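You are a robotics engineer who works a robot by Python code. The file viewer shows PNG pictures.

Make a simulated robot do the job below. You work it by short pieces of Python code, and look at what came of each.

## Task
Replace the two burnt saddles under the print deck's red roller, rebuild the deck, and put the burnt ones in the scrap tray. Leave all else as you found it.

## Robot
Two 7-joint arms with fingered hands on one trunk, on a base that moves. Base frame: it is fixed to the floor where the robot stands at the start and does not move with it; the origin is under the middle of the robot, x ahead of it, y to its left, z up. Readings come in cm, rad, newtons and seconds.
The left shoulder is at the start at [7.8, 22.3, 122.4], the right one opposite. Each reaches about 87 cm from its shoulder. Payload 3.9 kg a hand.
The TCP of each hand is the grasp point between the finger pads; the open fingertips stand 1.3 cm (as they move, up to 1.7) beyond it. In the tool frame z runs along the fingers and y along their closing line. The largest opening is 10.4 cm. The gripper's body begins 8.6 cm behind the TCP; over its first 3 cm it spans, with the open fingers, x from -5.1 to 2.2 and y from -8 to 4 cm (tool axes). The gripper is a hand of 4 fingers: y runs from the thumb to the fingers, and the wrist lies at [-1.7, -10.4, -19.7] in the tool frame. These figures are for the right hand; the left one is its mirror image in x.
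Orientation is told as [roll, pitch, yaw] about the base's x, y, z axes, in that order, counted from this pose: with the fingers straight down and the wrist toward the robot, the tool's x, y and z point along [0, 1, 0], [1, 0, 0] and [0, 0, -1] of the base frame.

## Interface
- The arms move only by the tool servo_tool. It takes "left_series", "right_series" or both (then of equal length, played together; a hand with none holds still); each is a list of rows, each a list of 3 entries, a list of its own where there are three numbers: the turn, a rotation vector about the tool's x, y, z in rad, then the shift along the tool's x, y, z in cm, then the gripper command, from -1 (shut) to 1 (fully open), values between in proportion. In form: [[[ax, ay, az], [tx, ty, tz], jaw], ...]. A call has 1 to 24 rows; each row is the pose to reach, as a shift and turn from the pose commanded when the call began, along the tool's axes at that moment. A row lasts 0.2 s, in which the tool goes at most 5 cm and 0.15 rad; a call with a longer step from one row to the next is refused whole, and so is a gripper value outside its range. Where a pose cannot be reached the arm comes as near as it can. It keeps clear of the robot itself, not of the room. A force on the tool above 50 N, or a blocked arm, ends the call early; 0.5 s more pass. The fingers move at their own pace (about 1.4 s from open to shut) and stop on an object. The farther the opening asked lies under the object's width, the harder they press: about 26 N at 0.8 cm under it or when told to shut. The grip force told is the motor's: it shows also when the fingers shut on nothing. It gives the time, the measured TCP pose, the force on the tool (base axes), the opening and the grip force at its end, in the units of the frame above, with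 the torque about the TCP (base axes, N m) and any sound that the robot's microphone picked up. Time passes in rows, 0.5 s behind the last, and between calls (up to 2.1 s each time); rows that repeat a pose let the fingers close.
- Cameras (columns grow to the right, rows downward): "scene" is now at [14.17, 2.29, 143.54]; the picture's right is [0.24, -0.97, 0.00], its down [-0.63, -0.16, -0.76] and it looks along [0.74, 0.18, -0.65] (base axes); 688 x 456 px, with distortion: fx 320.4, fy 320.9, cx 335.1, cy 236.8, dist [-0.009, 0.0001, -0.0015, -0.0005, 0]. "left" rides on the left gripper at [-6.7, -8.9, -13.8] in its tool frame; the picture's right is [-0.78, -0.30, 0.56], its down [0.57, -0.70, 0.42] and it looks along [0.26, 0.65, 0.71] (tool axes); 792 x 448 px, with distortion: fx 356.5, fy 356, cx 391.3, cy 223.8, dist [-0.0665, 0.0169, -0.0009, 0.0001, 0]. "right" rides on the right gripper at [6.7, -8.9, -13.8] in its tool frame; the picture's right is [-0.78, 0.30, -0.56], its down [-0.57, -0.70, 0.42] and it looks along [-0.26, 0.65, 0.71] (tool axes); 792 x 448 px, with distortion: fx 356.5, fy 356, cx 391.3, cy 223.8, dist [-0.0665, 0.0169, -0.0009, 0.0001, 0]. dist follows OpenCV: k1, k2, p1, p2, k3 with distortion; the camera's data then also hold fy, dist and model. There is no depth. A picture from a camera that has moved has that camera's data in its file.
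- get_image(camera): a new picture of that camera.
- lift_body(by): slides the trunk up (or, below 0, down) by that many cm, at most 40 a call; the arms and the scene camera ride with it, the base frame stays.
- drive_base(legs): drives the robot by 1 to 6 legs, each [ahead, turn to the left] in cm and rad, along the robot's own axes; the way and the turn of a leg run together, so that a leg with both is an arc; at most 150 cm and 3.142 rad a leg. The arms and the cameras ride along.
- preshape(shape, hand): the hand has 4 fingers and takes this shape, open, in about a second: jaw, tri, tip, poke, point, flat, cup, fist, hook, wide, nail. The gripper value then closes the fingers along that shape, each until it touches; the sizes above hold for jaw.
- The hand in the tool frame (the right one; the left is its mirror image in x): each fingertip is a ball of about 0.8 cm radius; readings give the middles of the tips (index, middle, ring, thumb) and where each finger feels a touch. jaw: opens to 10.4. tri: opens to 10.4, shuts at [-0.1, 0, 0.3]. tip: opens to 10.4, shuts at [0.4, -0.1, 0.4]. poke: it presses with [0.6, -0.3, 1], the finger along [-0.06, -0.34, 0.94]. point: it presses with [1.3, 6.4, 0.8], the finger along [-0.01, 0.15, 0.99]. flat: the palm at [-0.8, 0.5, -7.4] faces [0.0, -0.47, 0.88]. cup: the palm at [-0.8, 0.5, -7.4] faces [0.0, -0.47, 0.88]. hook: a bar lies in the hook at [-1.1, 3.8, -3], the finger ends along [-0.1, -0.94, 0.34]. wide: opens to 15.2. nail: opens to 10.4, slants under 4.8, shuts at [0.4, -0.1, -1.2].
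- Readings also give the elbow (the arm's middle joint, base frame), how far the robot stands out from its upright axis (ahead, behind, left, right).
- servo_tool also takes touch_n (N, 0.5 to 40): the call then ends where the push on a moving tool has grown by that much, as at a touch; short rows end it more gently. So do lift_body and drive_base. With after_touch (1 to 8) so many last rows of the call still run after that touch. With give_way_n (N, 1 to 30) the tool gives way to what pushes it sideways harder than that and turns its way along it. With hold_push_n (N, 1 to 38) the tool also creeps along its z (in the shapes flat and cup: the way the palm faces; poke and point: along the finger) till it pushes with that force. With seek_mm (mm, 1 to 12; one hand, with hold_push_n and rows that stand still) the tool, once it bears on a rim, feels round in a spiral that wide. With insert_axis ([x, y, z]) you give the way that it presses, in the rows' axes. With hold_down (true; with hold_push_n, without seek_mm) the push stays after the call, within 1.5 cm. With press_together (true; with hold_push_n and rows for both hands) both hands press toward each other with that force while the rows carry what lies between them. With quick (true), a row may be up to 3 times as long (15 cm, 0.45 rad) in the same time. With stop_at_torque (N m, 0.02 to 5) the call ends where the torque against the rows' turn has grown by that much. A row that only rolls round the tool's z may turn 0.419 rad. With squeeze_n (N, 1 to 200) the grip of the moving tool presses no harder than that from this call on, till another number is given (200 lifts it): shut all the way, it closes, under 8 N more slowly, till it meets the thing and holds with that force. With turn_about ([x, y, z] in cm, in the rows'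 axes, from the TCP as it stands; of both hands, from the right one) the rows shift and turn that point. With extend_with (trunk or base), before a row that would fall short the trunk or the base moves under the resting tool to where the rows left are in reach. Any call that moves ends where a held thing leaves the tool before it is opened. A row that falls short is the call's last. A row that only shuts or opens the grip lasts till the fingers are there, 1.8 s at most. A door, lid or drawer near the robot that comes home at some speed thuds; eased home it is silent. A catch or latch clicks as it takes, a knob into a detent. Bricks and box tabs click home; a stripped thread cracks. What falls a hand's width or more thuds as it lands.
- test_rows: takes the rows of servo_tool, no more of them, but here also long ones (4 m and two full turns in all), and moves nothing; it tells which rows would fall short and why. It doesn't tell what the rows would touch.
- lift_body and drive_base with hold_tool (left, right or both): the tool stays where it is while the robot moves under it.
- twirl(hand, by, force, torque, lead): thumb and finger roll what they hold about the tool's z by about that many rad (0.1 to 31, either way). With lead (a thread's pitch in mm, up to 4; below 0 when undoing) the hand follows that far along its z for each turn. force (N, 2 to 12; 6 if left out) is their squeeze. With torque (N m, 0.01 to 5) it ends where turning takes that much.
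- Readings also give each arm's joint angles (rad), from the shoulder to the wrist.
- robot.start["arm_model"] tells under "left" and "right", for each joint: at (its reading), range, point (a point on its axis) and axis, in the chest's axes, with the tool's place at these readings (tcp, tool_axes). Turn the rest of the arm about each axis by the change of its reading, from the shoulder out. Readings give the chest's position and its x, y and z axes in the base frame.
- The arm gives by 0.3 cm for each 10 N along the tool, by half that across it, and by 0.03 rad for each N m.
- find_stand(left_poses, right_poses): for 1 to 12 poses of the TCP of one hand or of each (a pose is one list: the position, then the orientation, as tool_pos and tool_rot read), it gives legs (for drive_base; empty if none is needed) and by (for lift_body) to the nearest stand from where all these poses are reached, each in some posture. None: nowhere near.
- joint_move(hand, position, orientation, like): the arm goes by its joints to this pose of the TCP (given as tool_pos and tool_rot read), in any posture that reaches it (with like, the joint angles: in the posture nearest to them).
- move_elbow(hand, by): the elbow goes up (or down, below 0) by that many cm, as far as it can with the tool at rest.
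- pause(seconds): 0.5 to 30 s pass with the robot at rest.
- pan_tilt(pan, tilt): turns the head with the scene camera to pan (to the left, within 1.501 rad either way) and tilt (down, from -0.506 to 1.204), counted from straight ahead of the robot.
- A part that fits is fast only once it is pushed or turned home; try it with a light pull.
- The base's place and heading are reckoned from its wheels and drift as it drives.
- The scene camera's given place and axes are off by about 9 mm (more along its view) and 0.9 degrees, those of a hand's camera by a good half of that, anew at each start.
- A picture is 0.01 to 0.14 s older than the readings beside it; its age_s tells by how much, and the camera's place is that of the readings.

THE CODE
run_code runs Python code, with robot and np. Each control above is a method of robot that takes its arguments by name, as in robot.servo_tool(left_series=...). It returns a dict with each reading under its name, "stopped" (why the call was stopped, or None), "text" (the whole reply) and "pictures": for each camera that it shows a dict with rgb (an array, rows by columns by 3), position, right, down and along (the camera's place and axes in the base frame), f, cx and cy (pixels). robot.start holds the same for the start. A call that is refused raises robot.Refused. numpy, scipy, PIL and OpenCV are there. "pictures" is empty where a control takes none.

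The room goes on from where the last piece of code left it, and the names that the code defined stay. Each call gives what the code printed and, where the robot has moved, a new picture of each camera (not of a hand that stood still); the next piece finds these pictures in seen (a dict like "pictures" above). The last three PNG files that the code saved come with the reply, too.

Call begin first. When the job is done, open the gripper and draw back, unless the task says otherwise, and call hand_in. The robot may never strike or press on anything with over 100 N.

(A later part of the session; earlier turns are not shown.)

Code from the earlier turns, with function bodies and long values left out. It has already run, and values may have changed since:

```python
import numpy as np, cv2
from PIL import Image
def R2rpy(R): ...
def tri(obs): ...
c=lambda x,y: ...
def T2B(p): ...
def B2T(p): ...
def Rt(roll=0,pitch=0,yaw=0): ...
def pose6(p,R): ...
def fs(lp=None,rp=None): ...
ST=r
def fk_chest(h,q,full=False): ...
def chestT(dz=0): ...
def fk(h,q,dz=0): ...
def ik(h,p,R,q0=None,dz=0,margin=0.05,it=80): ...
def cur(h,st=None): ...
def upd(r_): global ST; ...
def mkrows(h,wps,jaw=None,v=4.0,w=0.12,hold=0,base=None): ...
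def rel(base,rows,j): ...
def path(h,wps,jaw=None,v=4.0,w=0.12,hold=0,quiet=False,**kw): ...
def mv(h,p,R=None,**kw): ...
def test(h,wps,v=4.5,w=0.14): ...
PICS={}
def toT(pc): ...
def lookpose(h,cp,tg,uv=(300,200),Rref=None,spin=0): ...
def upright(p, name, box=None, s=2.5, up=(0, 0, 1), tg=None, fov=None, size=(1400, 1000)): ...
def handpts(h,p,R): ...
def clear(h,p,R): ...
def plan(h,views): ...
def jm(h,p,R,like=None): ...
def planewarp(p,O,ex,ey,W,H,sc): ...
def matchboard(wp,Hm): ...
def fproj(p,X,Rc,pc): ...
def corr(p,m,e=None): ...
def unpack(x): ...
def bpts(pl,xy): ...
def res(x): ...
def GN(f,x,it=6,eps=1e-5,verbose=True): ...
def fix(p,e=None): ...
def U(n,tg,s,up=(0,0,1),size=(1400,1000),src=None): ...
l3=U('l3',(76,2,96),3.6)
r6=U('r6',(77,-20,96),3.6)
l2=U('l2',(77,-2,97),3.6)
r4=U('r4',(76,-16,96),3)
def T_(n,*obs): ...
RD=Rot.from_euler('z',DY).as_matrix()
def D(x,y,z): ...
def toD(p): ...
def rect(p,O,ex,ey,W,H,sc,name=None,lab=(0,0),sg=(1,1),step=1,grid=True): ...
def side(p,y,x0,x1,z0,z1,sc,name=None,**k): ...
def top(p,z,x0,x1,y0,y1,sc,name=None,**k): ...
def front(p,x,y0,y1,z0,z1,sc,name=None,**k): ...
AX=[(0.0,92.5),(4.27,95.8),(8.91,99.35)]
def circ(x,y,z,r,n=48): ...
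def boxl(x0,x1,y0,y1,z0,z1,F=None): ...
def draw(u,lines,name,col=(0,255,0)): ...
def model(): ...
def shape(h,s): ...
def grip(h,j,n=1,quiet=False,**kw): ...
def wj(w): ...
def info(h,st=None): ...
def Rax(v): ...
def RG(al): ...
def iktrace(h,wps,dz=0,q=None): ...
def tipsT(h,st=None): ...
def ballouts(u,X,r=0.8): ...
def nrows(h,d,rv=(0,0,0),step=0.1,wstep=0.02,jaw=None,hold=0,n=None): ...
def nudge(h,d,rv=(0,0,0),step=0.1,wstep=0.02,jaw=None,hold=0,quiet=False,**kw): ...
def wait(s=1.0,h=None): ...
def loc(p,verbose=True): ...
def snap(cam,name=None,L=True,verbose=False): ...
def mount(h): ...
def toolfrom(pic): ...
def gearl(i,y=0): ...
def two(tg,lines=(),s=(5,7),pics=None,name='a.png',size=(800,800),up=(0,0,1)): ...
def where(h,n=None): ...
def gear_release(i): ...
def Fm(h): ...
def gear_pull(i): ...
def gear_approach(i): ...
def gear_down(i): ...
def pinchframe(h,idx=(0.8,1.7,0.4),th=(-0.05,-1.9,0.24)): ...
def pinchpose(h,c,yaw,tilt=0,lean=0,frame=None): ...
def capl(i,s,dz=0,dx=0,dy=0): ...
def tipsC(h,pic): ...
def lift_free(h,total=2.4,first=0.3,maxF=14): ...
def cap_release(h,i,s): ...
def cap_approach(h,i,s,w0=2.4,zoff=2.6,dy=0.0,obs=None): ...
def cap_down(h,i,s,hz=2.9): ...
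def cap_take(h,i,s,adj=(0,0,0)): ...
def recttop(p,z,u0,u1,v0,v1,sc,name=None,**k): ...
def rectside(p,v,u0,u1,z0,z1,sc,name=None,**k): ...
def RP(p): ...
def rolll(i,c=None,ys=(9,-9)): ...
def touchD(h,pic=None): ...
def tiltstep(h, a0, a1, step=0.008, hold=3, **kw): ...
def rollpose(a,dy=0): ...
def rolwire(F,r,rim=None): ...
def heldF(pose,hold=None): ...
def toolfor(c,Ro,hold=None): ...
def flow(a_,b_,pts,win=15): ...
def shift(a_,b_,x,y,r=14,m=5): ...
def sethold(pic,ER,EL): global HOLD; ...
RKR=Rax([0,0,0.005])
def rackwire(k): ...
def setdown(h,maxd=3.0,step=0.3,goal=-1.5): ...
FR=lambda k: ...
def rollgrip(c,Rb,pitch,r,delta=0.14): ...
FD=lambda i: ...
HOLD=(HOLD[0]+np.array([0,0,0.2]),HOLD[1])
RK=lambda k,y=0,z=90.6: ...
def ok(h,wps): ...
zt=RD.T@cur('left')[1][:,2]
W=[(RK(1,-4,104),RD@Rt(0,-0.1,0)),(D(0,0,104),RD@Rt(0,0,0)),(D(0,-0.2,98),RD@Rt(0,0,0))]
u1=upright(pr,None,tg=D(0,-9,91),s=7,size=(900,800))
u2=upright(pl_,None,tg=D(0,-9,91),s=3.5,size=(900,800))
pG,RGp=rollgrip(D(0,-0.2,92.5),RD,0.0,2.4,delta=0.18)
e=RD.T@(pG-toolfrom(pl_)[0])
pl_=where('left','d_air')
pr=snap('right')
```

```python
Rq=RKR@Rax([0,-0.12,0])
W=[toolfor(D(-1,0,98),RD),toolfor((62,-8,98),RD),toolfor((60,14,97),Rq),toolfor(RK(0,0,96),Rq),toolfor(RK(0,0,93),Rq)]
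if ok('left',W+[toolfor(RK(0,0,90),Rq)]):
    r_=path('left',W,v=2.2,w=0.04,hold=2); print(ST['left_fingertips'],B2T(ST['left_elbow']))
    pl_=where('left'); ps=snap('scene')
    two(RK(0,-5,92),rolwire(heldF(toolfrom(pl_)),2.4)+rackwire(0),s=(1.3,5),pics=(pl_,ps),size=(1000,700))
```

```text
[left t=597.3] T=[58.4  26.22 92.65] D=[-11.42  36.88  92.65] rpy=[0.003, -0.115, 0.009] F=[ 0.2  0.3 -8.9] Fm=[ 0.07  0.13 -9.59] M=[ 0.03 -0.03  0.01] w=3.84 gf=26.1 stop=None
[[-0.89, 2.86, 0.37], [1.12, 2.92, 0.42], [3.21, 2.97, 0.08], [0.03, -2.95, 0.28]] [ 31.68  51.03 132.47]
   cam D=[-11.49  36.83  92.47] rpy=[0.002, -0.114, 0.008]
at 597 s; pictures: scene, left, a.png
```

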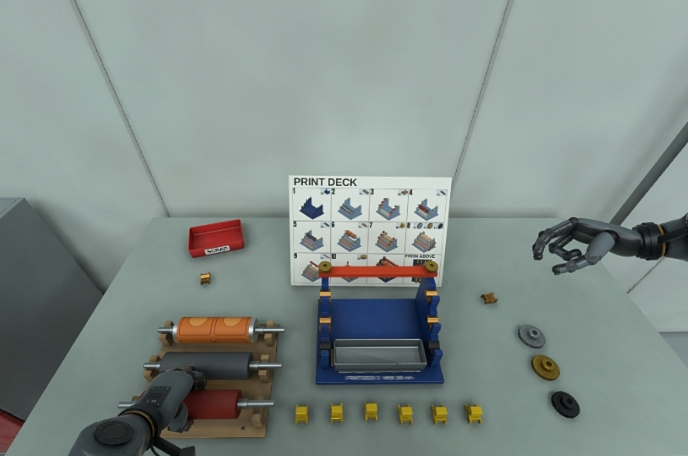

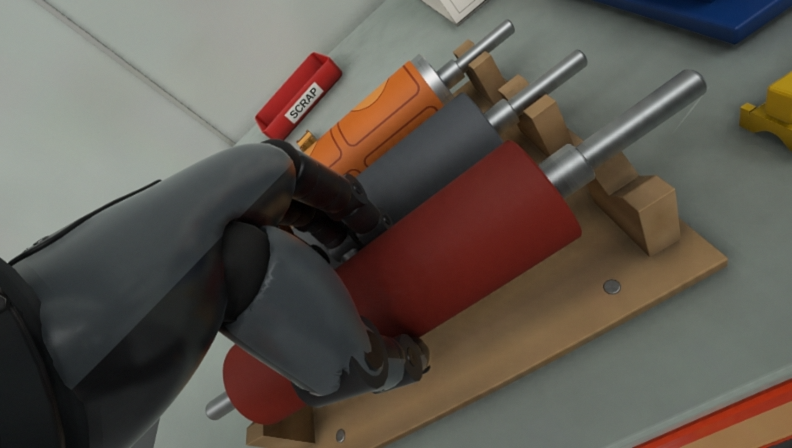

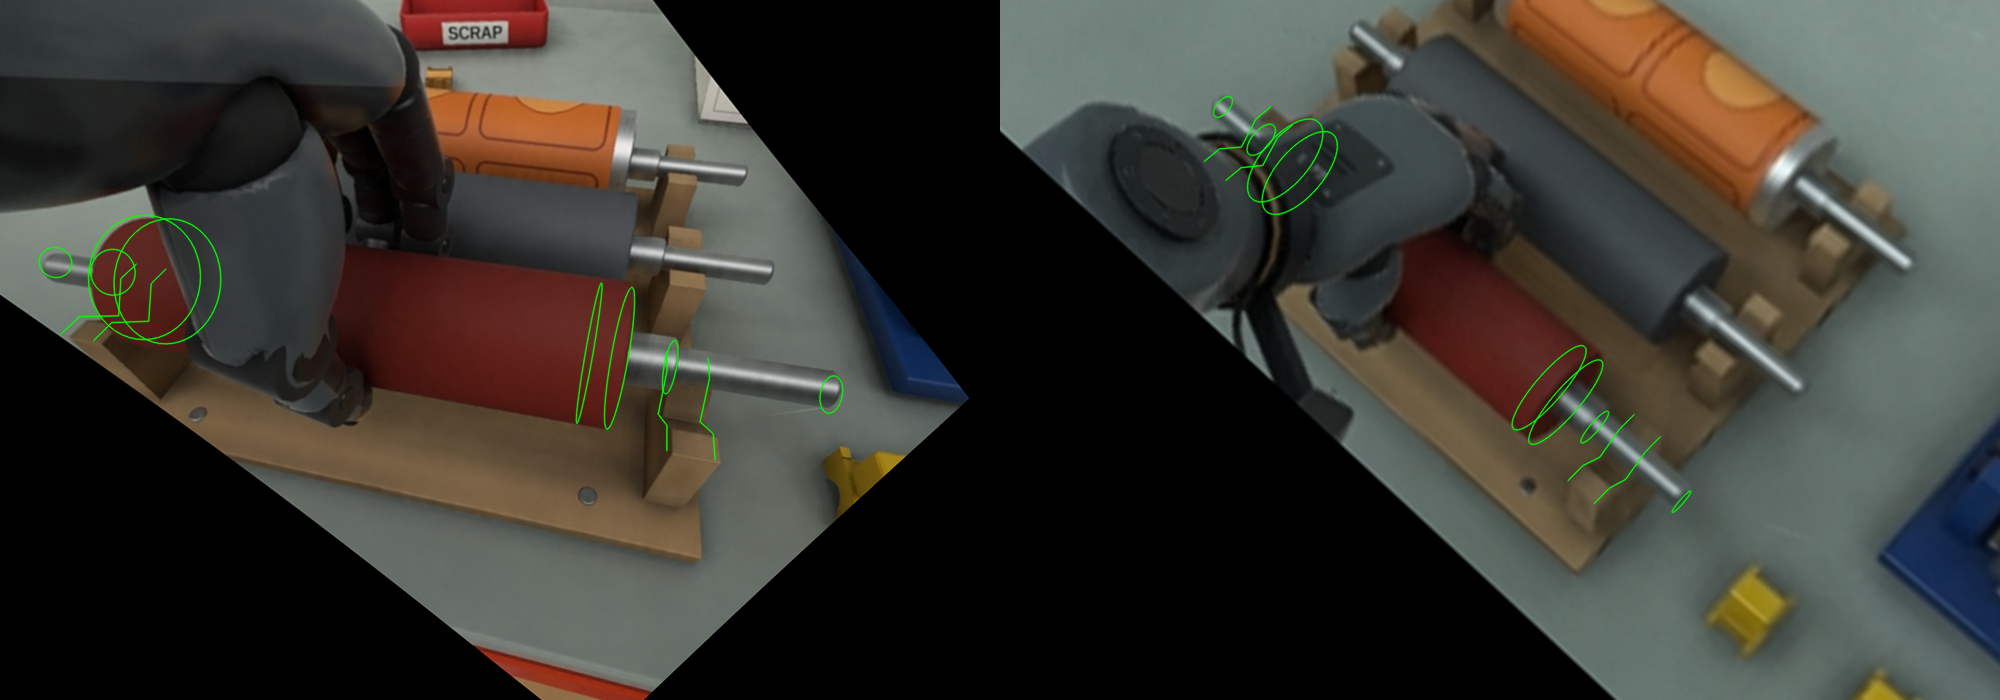

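```python
info('left')
nudge('left',(-0.05,0.05,-1.6),step=0.35,touch_n=4,hold=2)
print(setdown('left',step=0.25,goal=-2))
pl_=where('left'); ps=snap('scene')
two(RK(0,-5,91),rolwire(FR(0),2.4)+rackwire(0),s=(1.3,5),pics=(pl_,ps),size=(1000,700))
```

```text
[left t=597.3] T=[58.4  26.22 92.65] D=[-11.42  36.88  92.65] rpy=[0.003, -0.115, 0.009] F=[ 0.2  0.3 -8.9] Fm=[ 0.07  0.13 -9.59] M=[ 0.03 -0.03  0.01] w=3.84 gf=26.1 stop=None
[left t=598.9] T=[58.38 26.51 90.99] D=[-11.44  37.17  90.99] rpy=[0.001, -0.115, 0.009] F=[ -0.5  -0.3 -10.1] Fm=[-0.2   0.07 -9.29] M=[ 0.01  0.01 -0.01] w=3.81 gf=25.9 stop=None
[left t=600.0] T=[58.27 26.45 90.68] D=[-11.55  37.11  90.68] rpy=[0.001, -0.115, 0.009] F=[-0.5  0.1 -9.3] Fm=[-0.01 -0.3  -8.78] M=[ 0.   -0.03 -0.02] w=3.81 gf=25.7 stop=None
[left t=601.1] T=[58.3  26.41 90.42] D=[-11.52  37.07  90.42] rpy=[0.004, -0.114, 0.008] F=[-0.6  0.2 -8.7] Fm=[ 0.05 -0.11 -9.47] M=[ 0.02  0.03 -0.03] w=3.81 gf=26.1 stop=None
[left t=602.4] T=[58.21 26.4  90.29] D=[-11.6   37.06  90.29] rpy=[0.004, -0.114, 0.008] F=[ 1.1 -0.6 -5.6] Fm=[ 1.07 -0.51 -6.43] M=[ 0.05 -0.   -0.05] w=3.82 gf=26.1 stop=None
[left t=603.7] T=[58.33 26.52 90.26] D=[-11.48  37.18  90.26] rpy=[0.005, -0.114, 0.008] F=[ 2.4 -0.1  0. ] Fm=[ 2.57  0.03 -0.96] M=[0.02 0.05 0.01] w=3.87 gf=26.1 stop=None
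True
   cam D=[-11.57  37.11  90.32] rpy=[0.006, -0.112, 0.008]
at 604 s; pictures: scene, left, a.png
```

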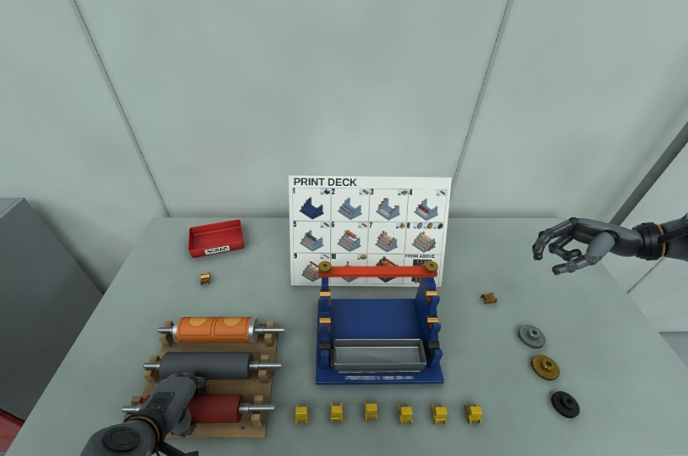

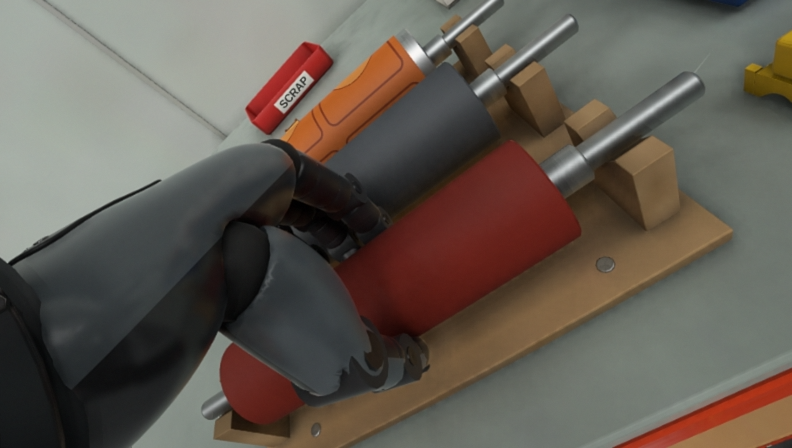

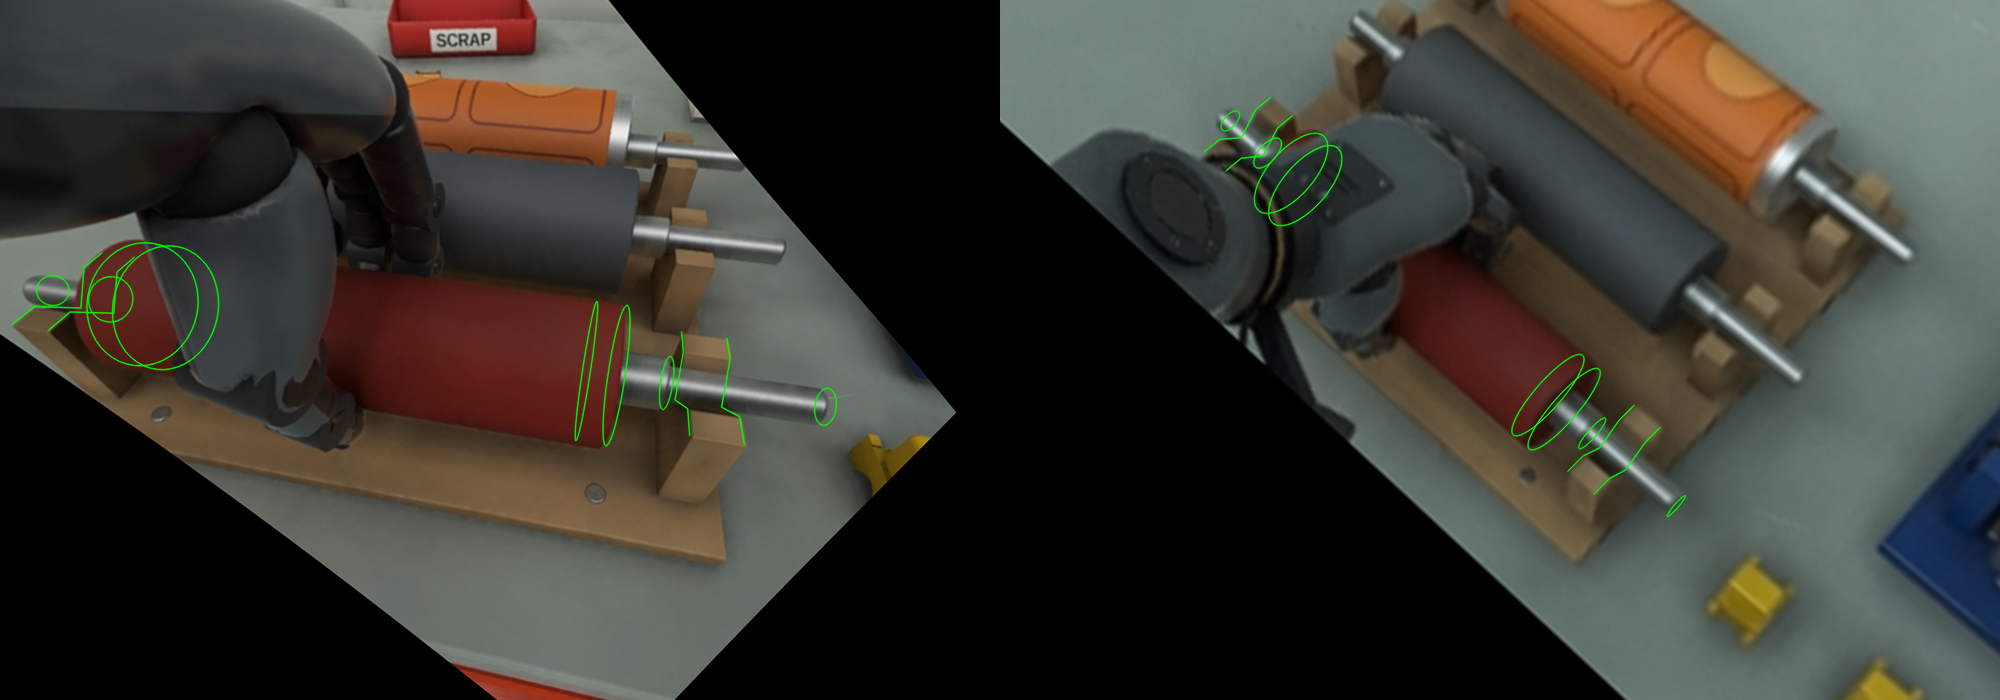

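```python
import inspect
print(ST['left_grip_width'], ST['left_fingertips'])
grip('left',wj(5.7),n=2)
p,R=cur('left')
mv('left',p-R[:,2]*5,v=0.6,hold=2,touch_n=5)
pl_=snap('left','d_lies')
print(ST['left_elbow'],ST['left_joint angles'],ST['chest_position'] if 'chest_position' in ST else [k for k in ST])
```

```text
3.87 [[-0.97, 2.92, 0.39], [1.12, 2.92, 0.42], [3.2, 2.96, -0.03], [0.03, -2.95, 0.28]]
[left t=606.9] T=[58.2  26.42 90.26] D=[-11.62  37.08  90.26] rpy=[0.004, -0.114, 0.008] F=[ 0.   0.4 -0.7] Fm=[ 0.61 -0.16 -1.1 ] M=[0.01 0.01 0.02] w=5.71 gf=0.1 stop=None
   tips [[-1.02, 3.64, 0.43], [1.08, 3.58, 0.39], [3.31, 3.76, 0.07], [0.0, -3.8, 0.21]]
[left t=609.4] T=[57.69 26.48 94.86] D=[-12.12  37.14  94.86] rpy=[0.004, -0.114, 0.008] F=[0.3 0.4 0.2] Fm=[-0.63  0.13  0.13] M=[-0.02 -0.02 -0.02] w=5.71 gf=0.0 stop=None
[16.03, 57.81, 134.39] [0.068, 1.587, -1.243, 2.321, -0.506, -0.831, 1.967] ['stopped', 'text', 't', 'left_tool_pos', 'left_tool_rot', 'left_ft_force', 'left_mean force', 'left_wrist_torque', 'left_grip_width', 'left_grip_force', 'left_shape', 'left_fingertips', 'left_joint angles', 'left_elbow', 'right_tool_pos', 'right_tool_rot', 'right_ft_force', 'right_mean force', 'right_wrist_torque', 'right_grip_width', 'right_grip_force', 'right_shape', 'right_fingertips', 'right_joint angles', 'right_elbow', "left joints allow a turn about the tool's z of", 'trunk travel left (down, up)', 'robot x, y, heading', 'stands out', 'chest position', 'chest axes', 'head pan, tilt', 'pictures']
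at 609 s; pictures: scene, left
```

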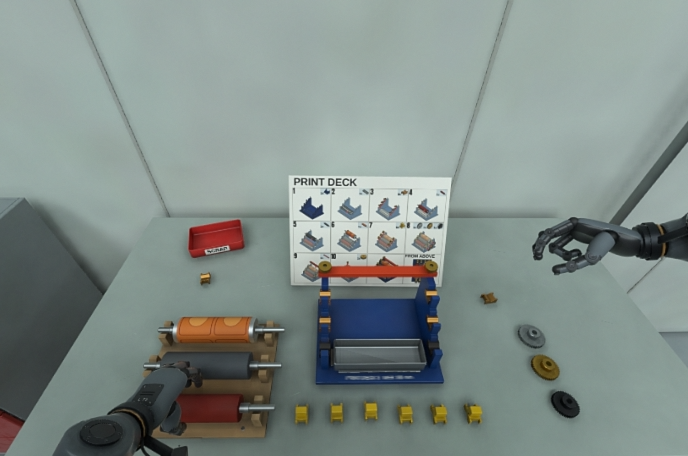

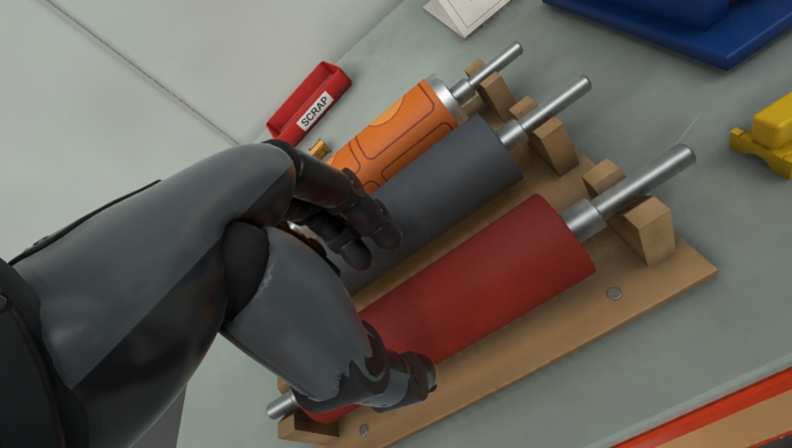

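```python
p,R=cur('left')
pL,RL=lookpose('left',D(-6,34,108),D(0,12,92),(520,230),spin=0.3)
print(pL,toD(pL),R2rpy(RL))
W=[(p+[0,0,5],None),(pL,RL)]
print(ok('left',W))
pR,RR=lookpose('right',D(-6,-34,108),D(0,-12,92),(262,230),spin=-0.3)
print(pR,toD(pR),R2rpy(RR))
print(ok('right',[(pR,RR)]))
print(ST['chest position'],ST['trunk travel left (down, up)'])
```

```text
[72.1  14.17 95.57] [ 2.18 24.71 95.57] [-0.6  -0.24 -0.65]
True
[ 72.48 -35.4   95.35] [  2.14 -24.86  95.35] [ 0.61 -0.23  0.65]
True
[21.17, 5.99, 136.81] [-82.1, 11.9]
at 609 s; pictures: scene
```

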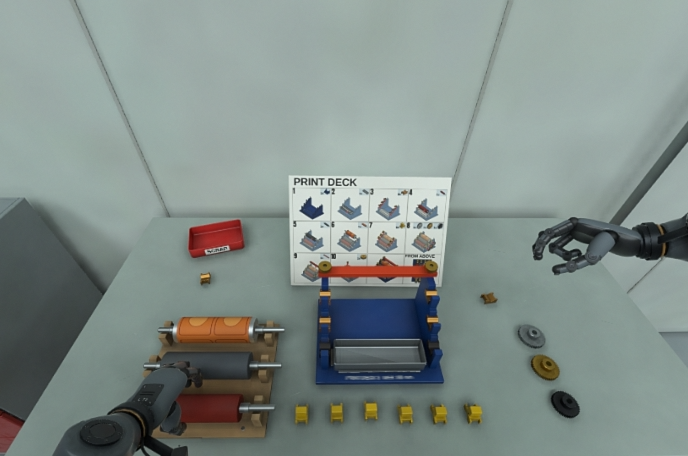

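```python
p,R=cur('left')
pL,RL=lookpose('left',D(-8,30,113),D(0,12,92),(520,230),spin=0.3)
print(pL,toD(pL),R2rpy(RL))
W=[(p+[0,0,7],None),(pL+[0,0,2],RL),(pL,RL)]
if ok('left',W): path('left',W,v=3.5,hold=2)
pR,RR=lookpose('right',D(-8,-30,111),D(0,-12,92),(262,230),spin=-0.3)
print(pR,toD(pR),R2rpy(RR))
W=[(pR+[0,-3,5],RR),(pR,RR)]
if ok('right',W): path('right',W,v=3.5,hold=2)
pl_=snap('left','l13'); pr=snap('right','r13'); print(pl_.get('loc'),pr.get('loc'))
def sadl(i,s,dz=0,dx=0,dy=0):
    x,z=AX[i]; x+=dx; z+=dz; y=12*s+dy
    return boxl(x-1.7,x+1.7,y-1.2,y+1.2,z-1.4,z)
two(D(0,-12,92),(),s=(7,10),pics=(pr,pl_),name='a.png')
two(D(0,12,92),(),s=(10,7),pics=(pr,pl_),name='b.png')
```

```text
[70.68 13.85 98.87] [ 0.76 24.41 98.87] [-0.43 -0.11 -0.58]
[left t=613.5] T=[70.64 13.63 99.07] D=[ 0.71 24.18 99.07] rpy=[-0.436, -0.112, -0.573] F=[-0.6  0.8  0.3] Fm=[ 0.19  0.31 -0.28] M=[-0.01  0.01  0.01] w=5.71 gf=0.1 stop=None
[ 71.38 -34.47  97.18] [  1.05 -23.92  97.18] [ 0.46 -0.15  0.59]
[right t=616.1] T=[ 71.75 -34.41  97.18] D=[  1.41 -23.86  97.18] rpy=[0.465, -0.151, 0.588] F=[-0.7 -0.7  0. ] Fm=[ 0.16 -0.02 -0.19] M=[-0.02 -0.    0.04] w=2.57 gf=0.1 stop=None
True True
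at 616 s; pictures: scene, right, left, a.png, b.png
```

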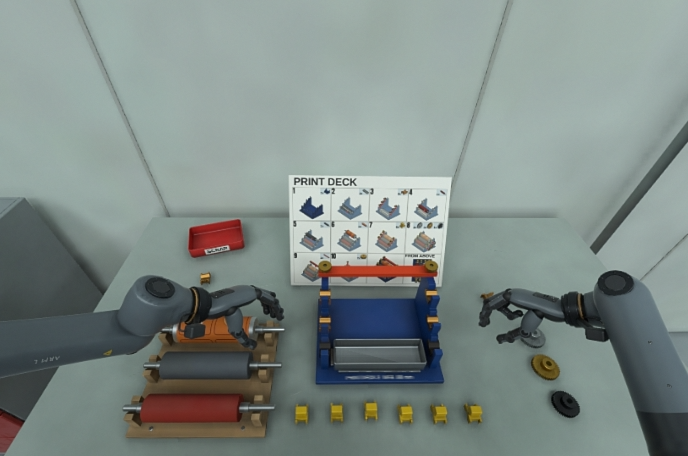

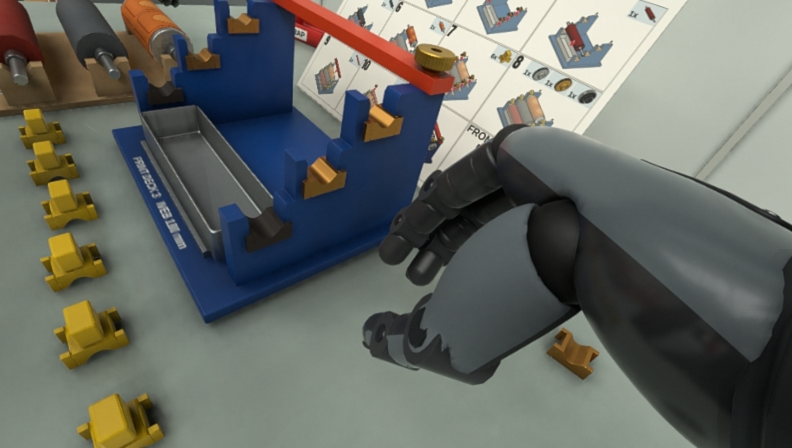

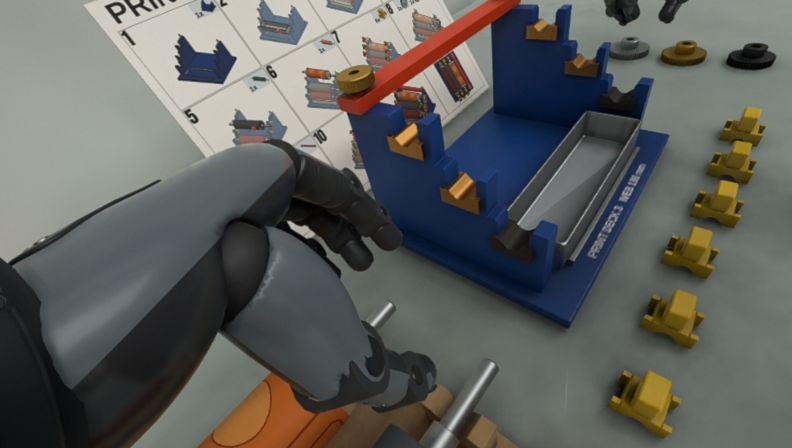

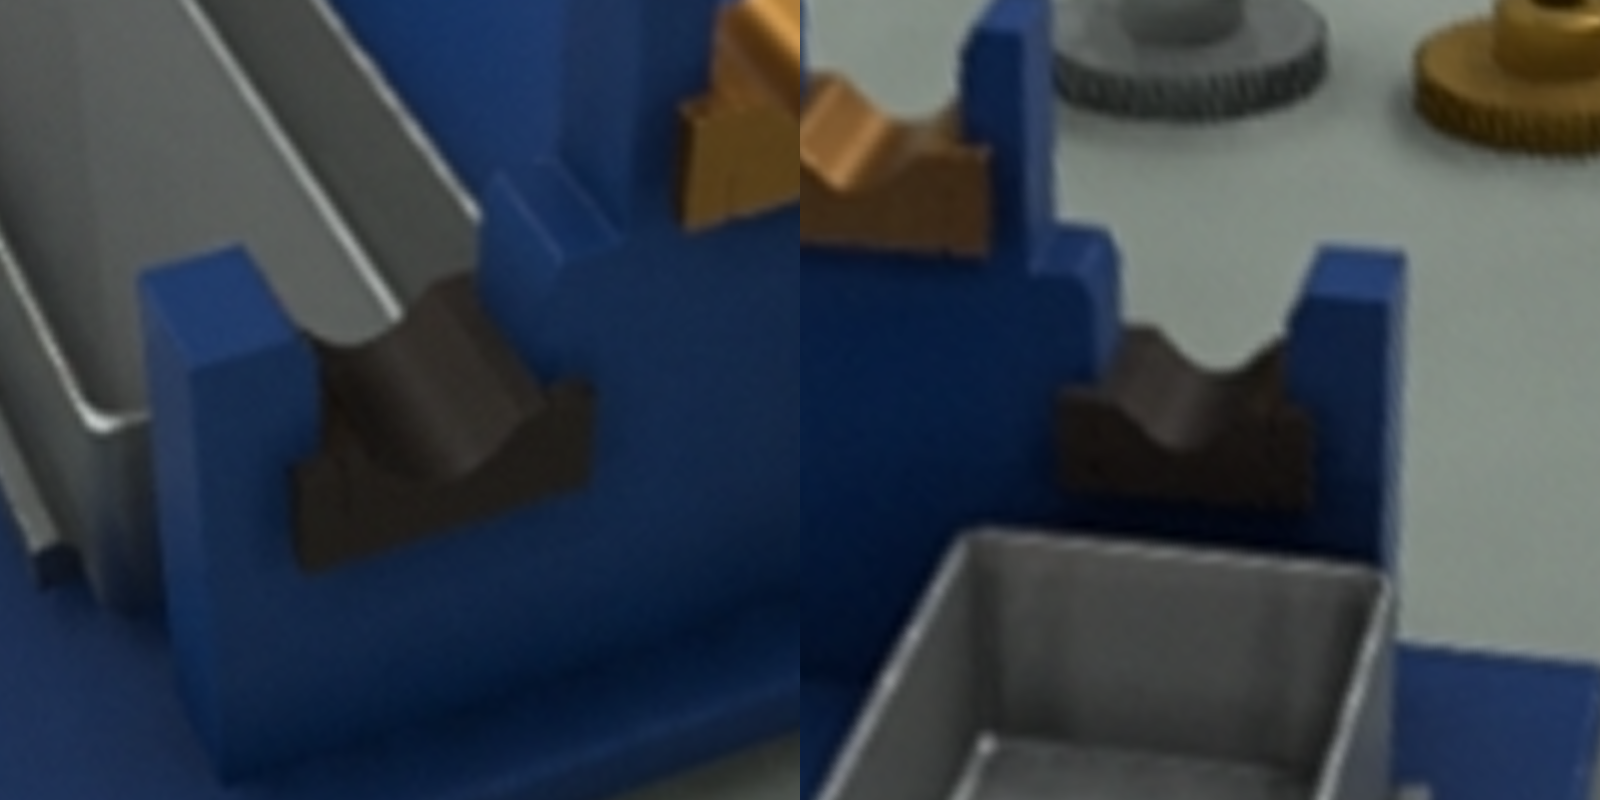

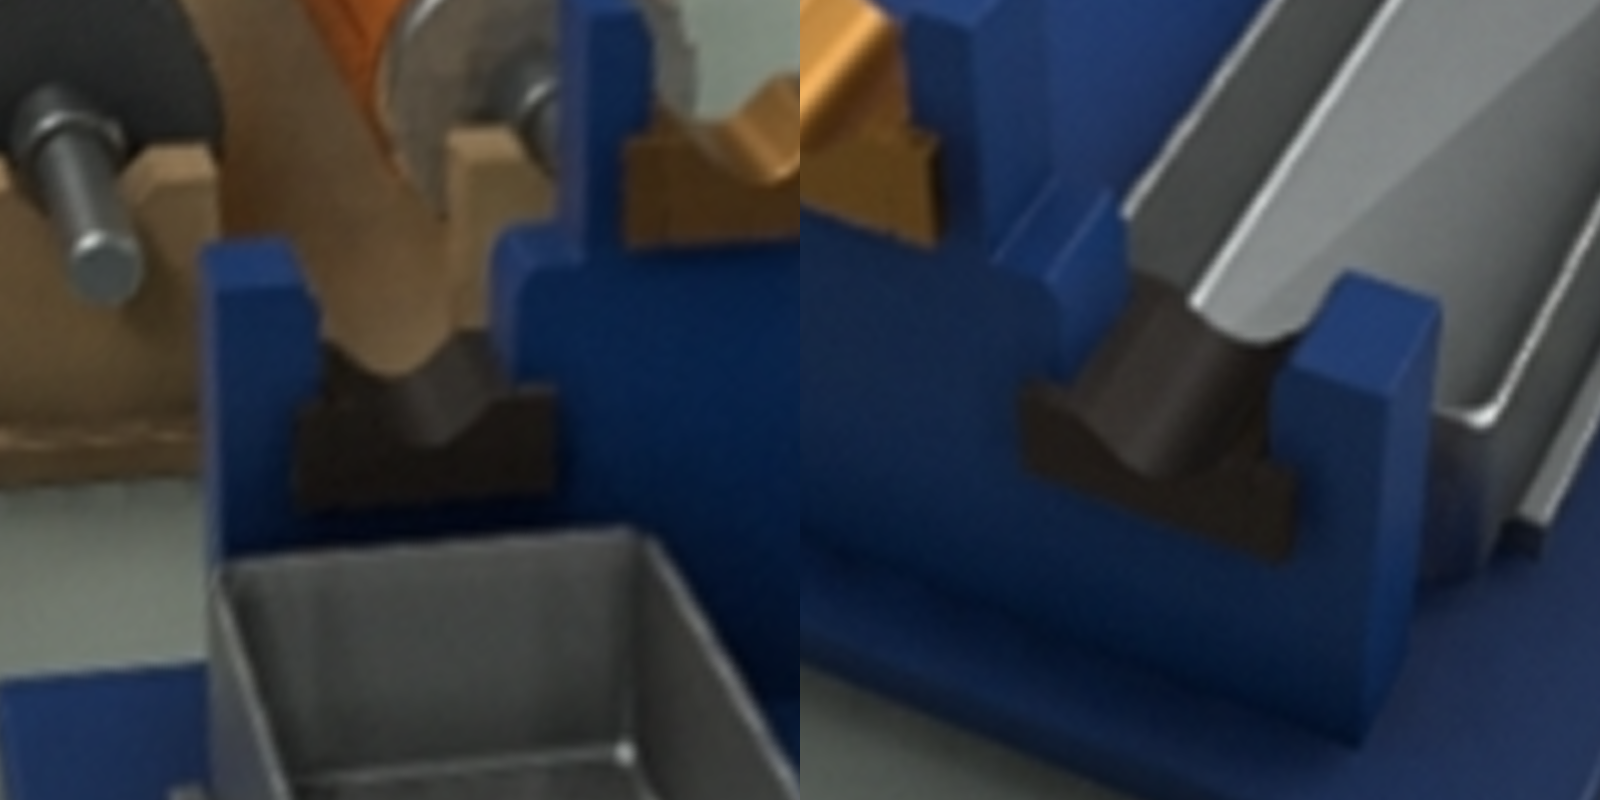

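```python
a=side(pr,-13.2,-4,6,89,97,75); b=side(pl_,13.2,-4,6,89,97,75)
c=side(pl_,-10.8,-4,6,89,97,75); d=side(pr,10.8,-4,6,89,97,75)
g=lambda im:(255*(im/255.)**0.65).astype(np.uint8)
Image.fromarray(g(np.vstack([np.hstack([a,b]),np.hstack([c,d])]))).save('a.png')
a=top(pr,92.5,-4,4,-16,-8,90); b=top(pl_,92.5,-4,4,8,16,90)
Image.fromarray(g(np.hstack([b,a]))).save('b.png')
```

```text
at 616 s; pictures: a.png, b.png
```

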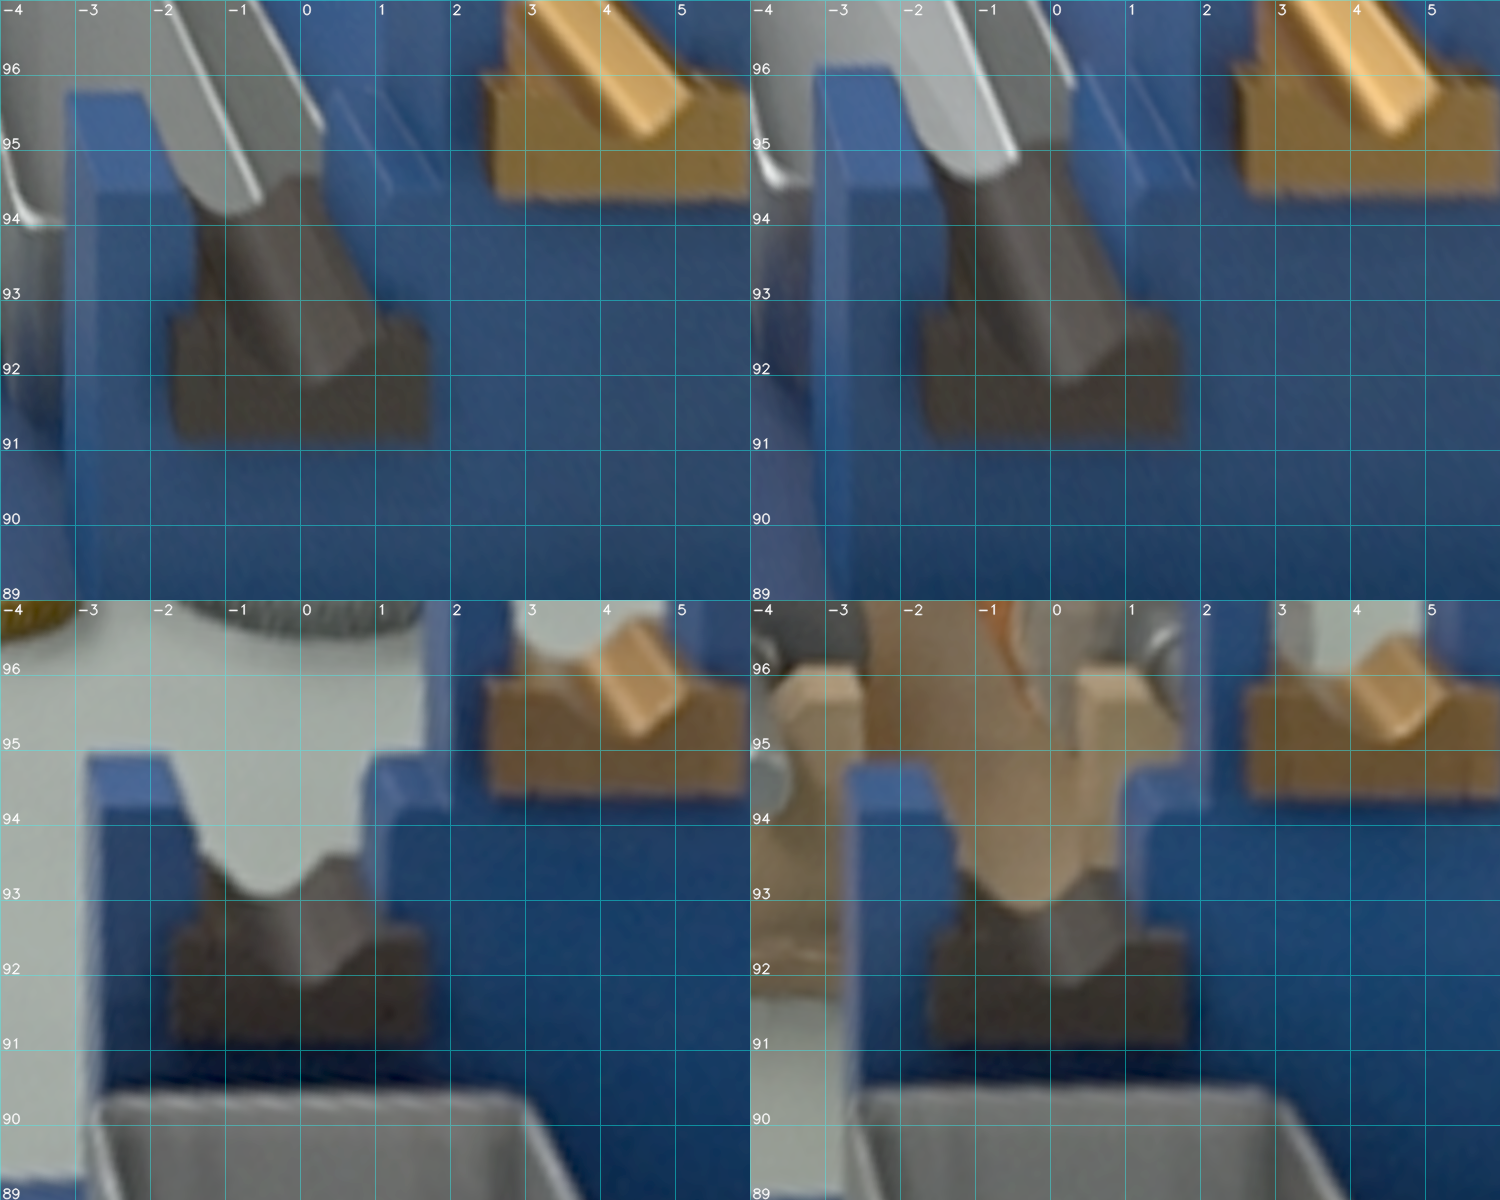

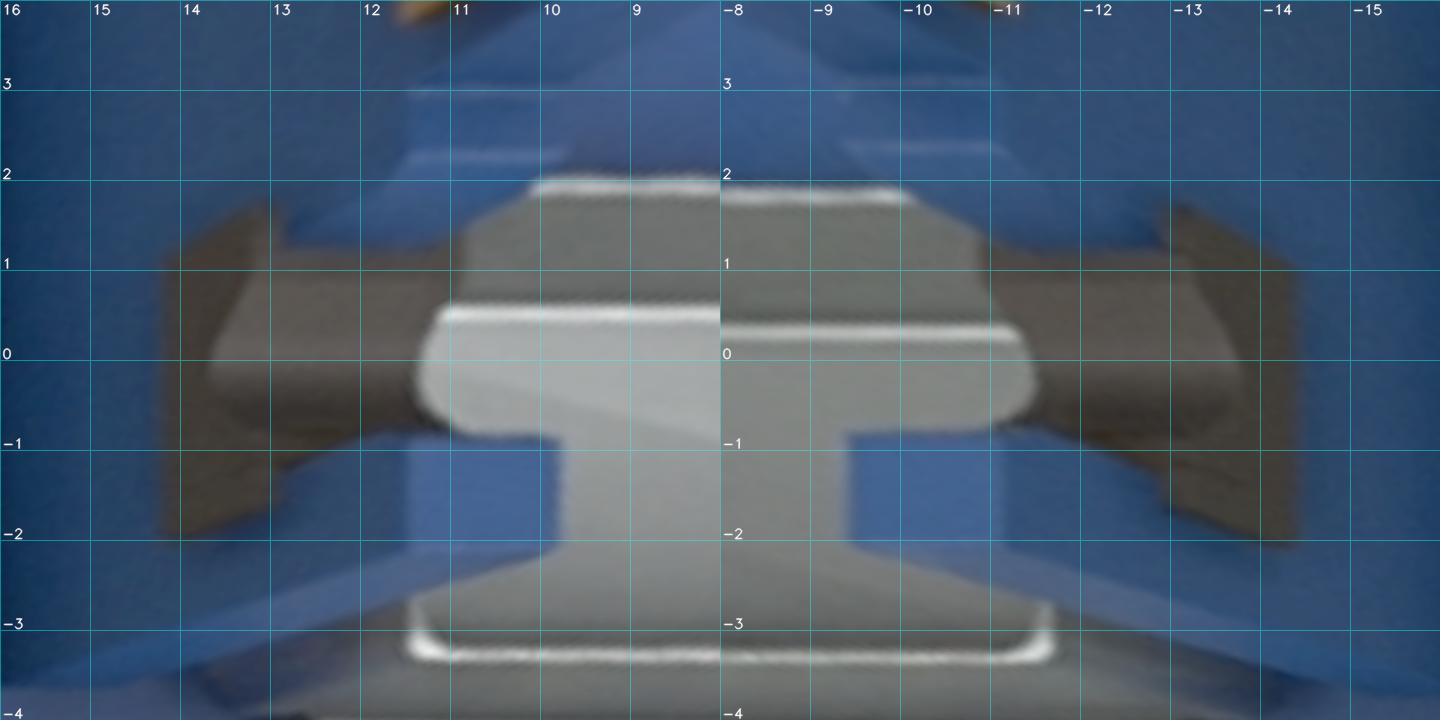

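```python
print(ST['right_fingertips'],ST['right_grip_width'],ST['stands out'],ST['robot x, y, heading'])
for k in ['tri3.4','trir3.4','tri2.1','tip3.2']:
    st=PICS[k]['st']; print(k,PICS[k]['cam'],st['right_shape'],st['right_fingertips'],st['right_grip_width'],st['left_shape'],st['left_fingertips'])
a=top(pr,90.75,-4,4,-14,-6,90); b=top(pl_,90.75,-4,4,-14,-6,90)
c=top(pr,90.75,-4,4,6,14,90); d=top(pl_,90.75,-4,4,6,14,90)
Image.fromarray(g(np.vstack([np.hstack([d,b]),np.hstack([c,a])]))).save('a.png')
X=tipsC('right',pr)
u=upright(pl_,None,tg=X.mean(0)+[0,0,3],s=6,size=(800,800)); draw(u,ballouts(u,X),'b.png')
p_=PICS['tri3.4']; Image.fromarray(np.vstack([PICS['tri3.4']['rgb'],PICS['trir3.4']['rgb']])).resize((1188,1344)).save('c.png')
```

```text
[[0.96, 2.04, 0.47], [-1.07, 2.2, 0.42], [-2.99, -0.71, -5.34], [0.03, -2.19, 0.35]] 2.57 [56.7, 23.6, 55.2, 55.4] [21.11, 6.14, 0.278]
tri3.4 left tri [[0.92, 2.46, 0.37], [-1.09, 2.36, 0.4], [-2.98, -0.71, -5.44], [-0.06, -2.59, 0.4]] 3.52 jaw [[-1.22, 5.83, 0.38], [1.14, 5.98, 0.49], [3.5, 6.01, 0.0], [-0.05, -6.0, 0.08]]
trir3.4 right tri [[0.92, 2.46, 0.37], [-1.09, 2.36, 0.4], [-2.98, -0.71, -5.44], [-0.06, -2.59, 0.4]] 3.52 jaw [[-1.22, 5.83, 0.38], [1.14, 5.98, 0.49], [3.5, 6.01, 0.0], [-0.05, -6.0, 0.08]]
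tri2.1 left tri [[0.82, 1.94, 0.36], [-1.11, 1.76, 0.34], [-2.98, -0.71, -5.44], [0.03, -2.0, 0.27]] 2.01 jaw [[-1.22, 5.83, 0.38], [1.14, 5.98, 0.49], [3.5, 6.01, 0.0], [-0.05, -6.0, 0.08]]
tip3.2 left tip [[0.91, 2.21, 0.38], [-1.16, -0.33, -4.61], [-3.01, -0.7, -5.37], [-0.01, -2.44, 0.19]] 3.04 jaw [[-1.22, 5.83, 0.38], [1.14, 5.98, 0.49], [3.5, 6.01, 0.0], [-0.05, -6.0, 0.08]]
at 616 s; pictures: a.png, b.png, c.png
```

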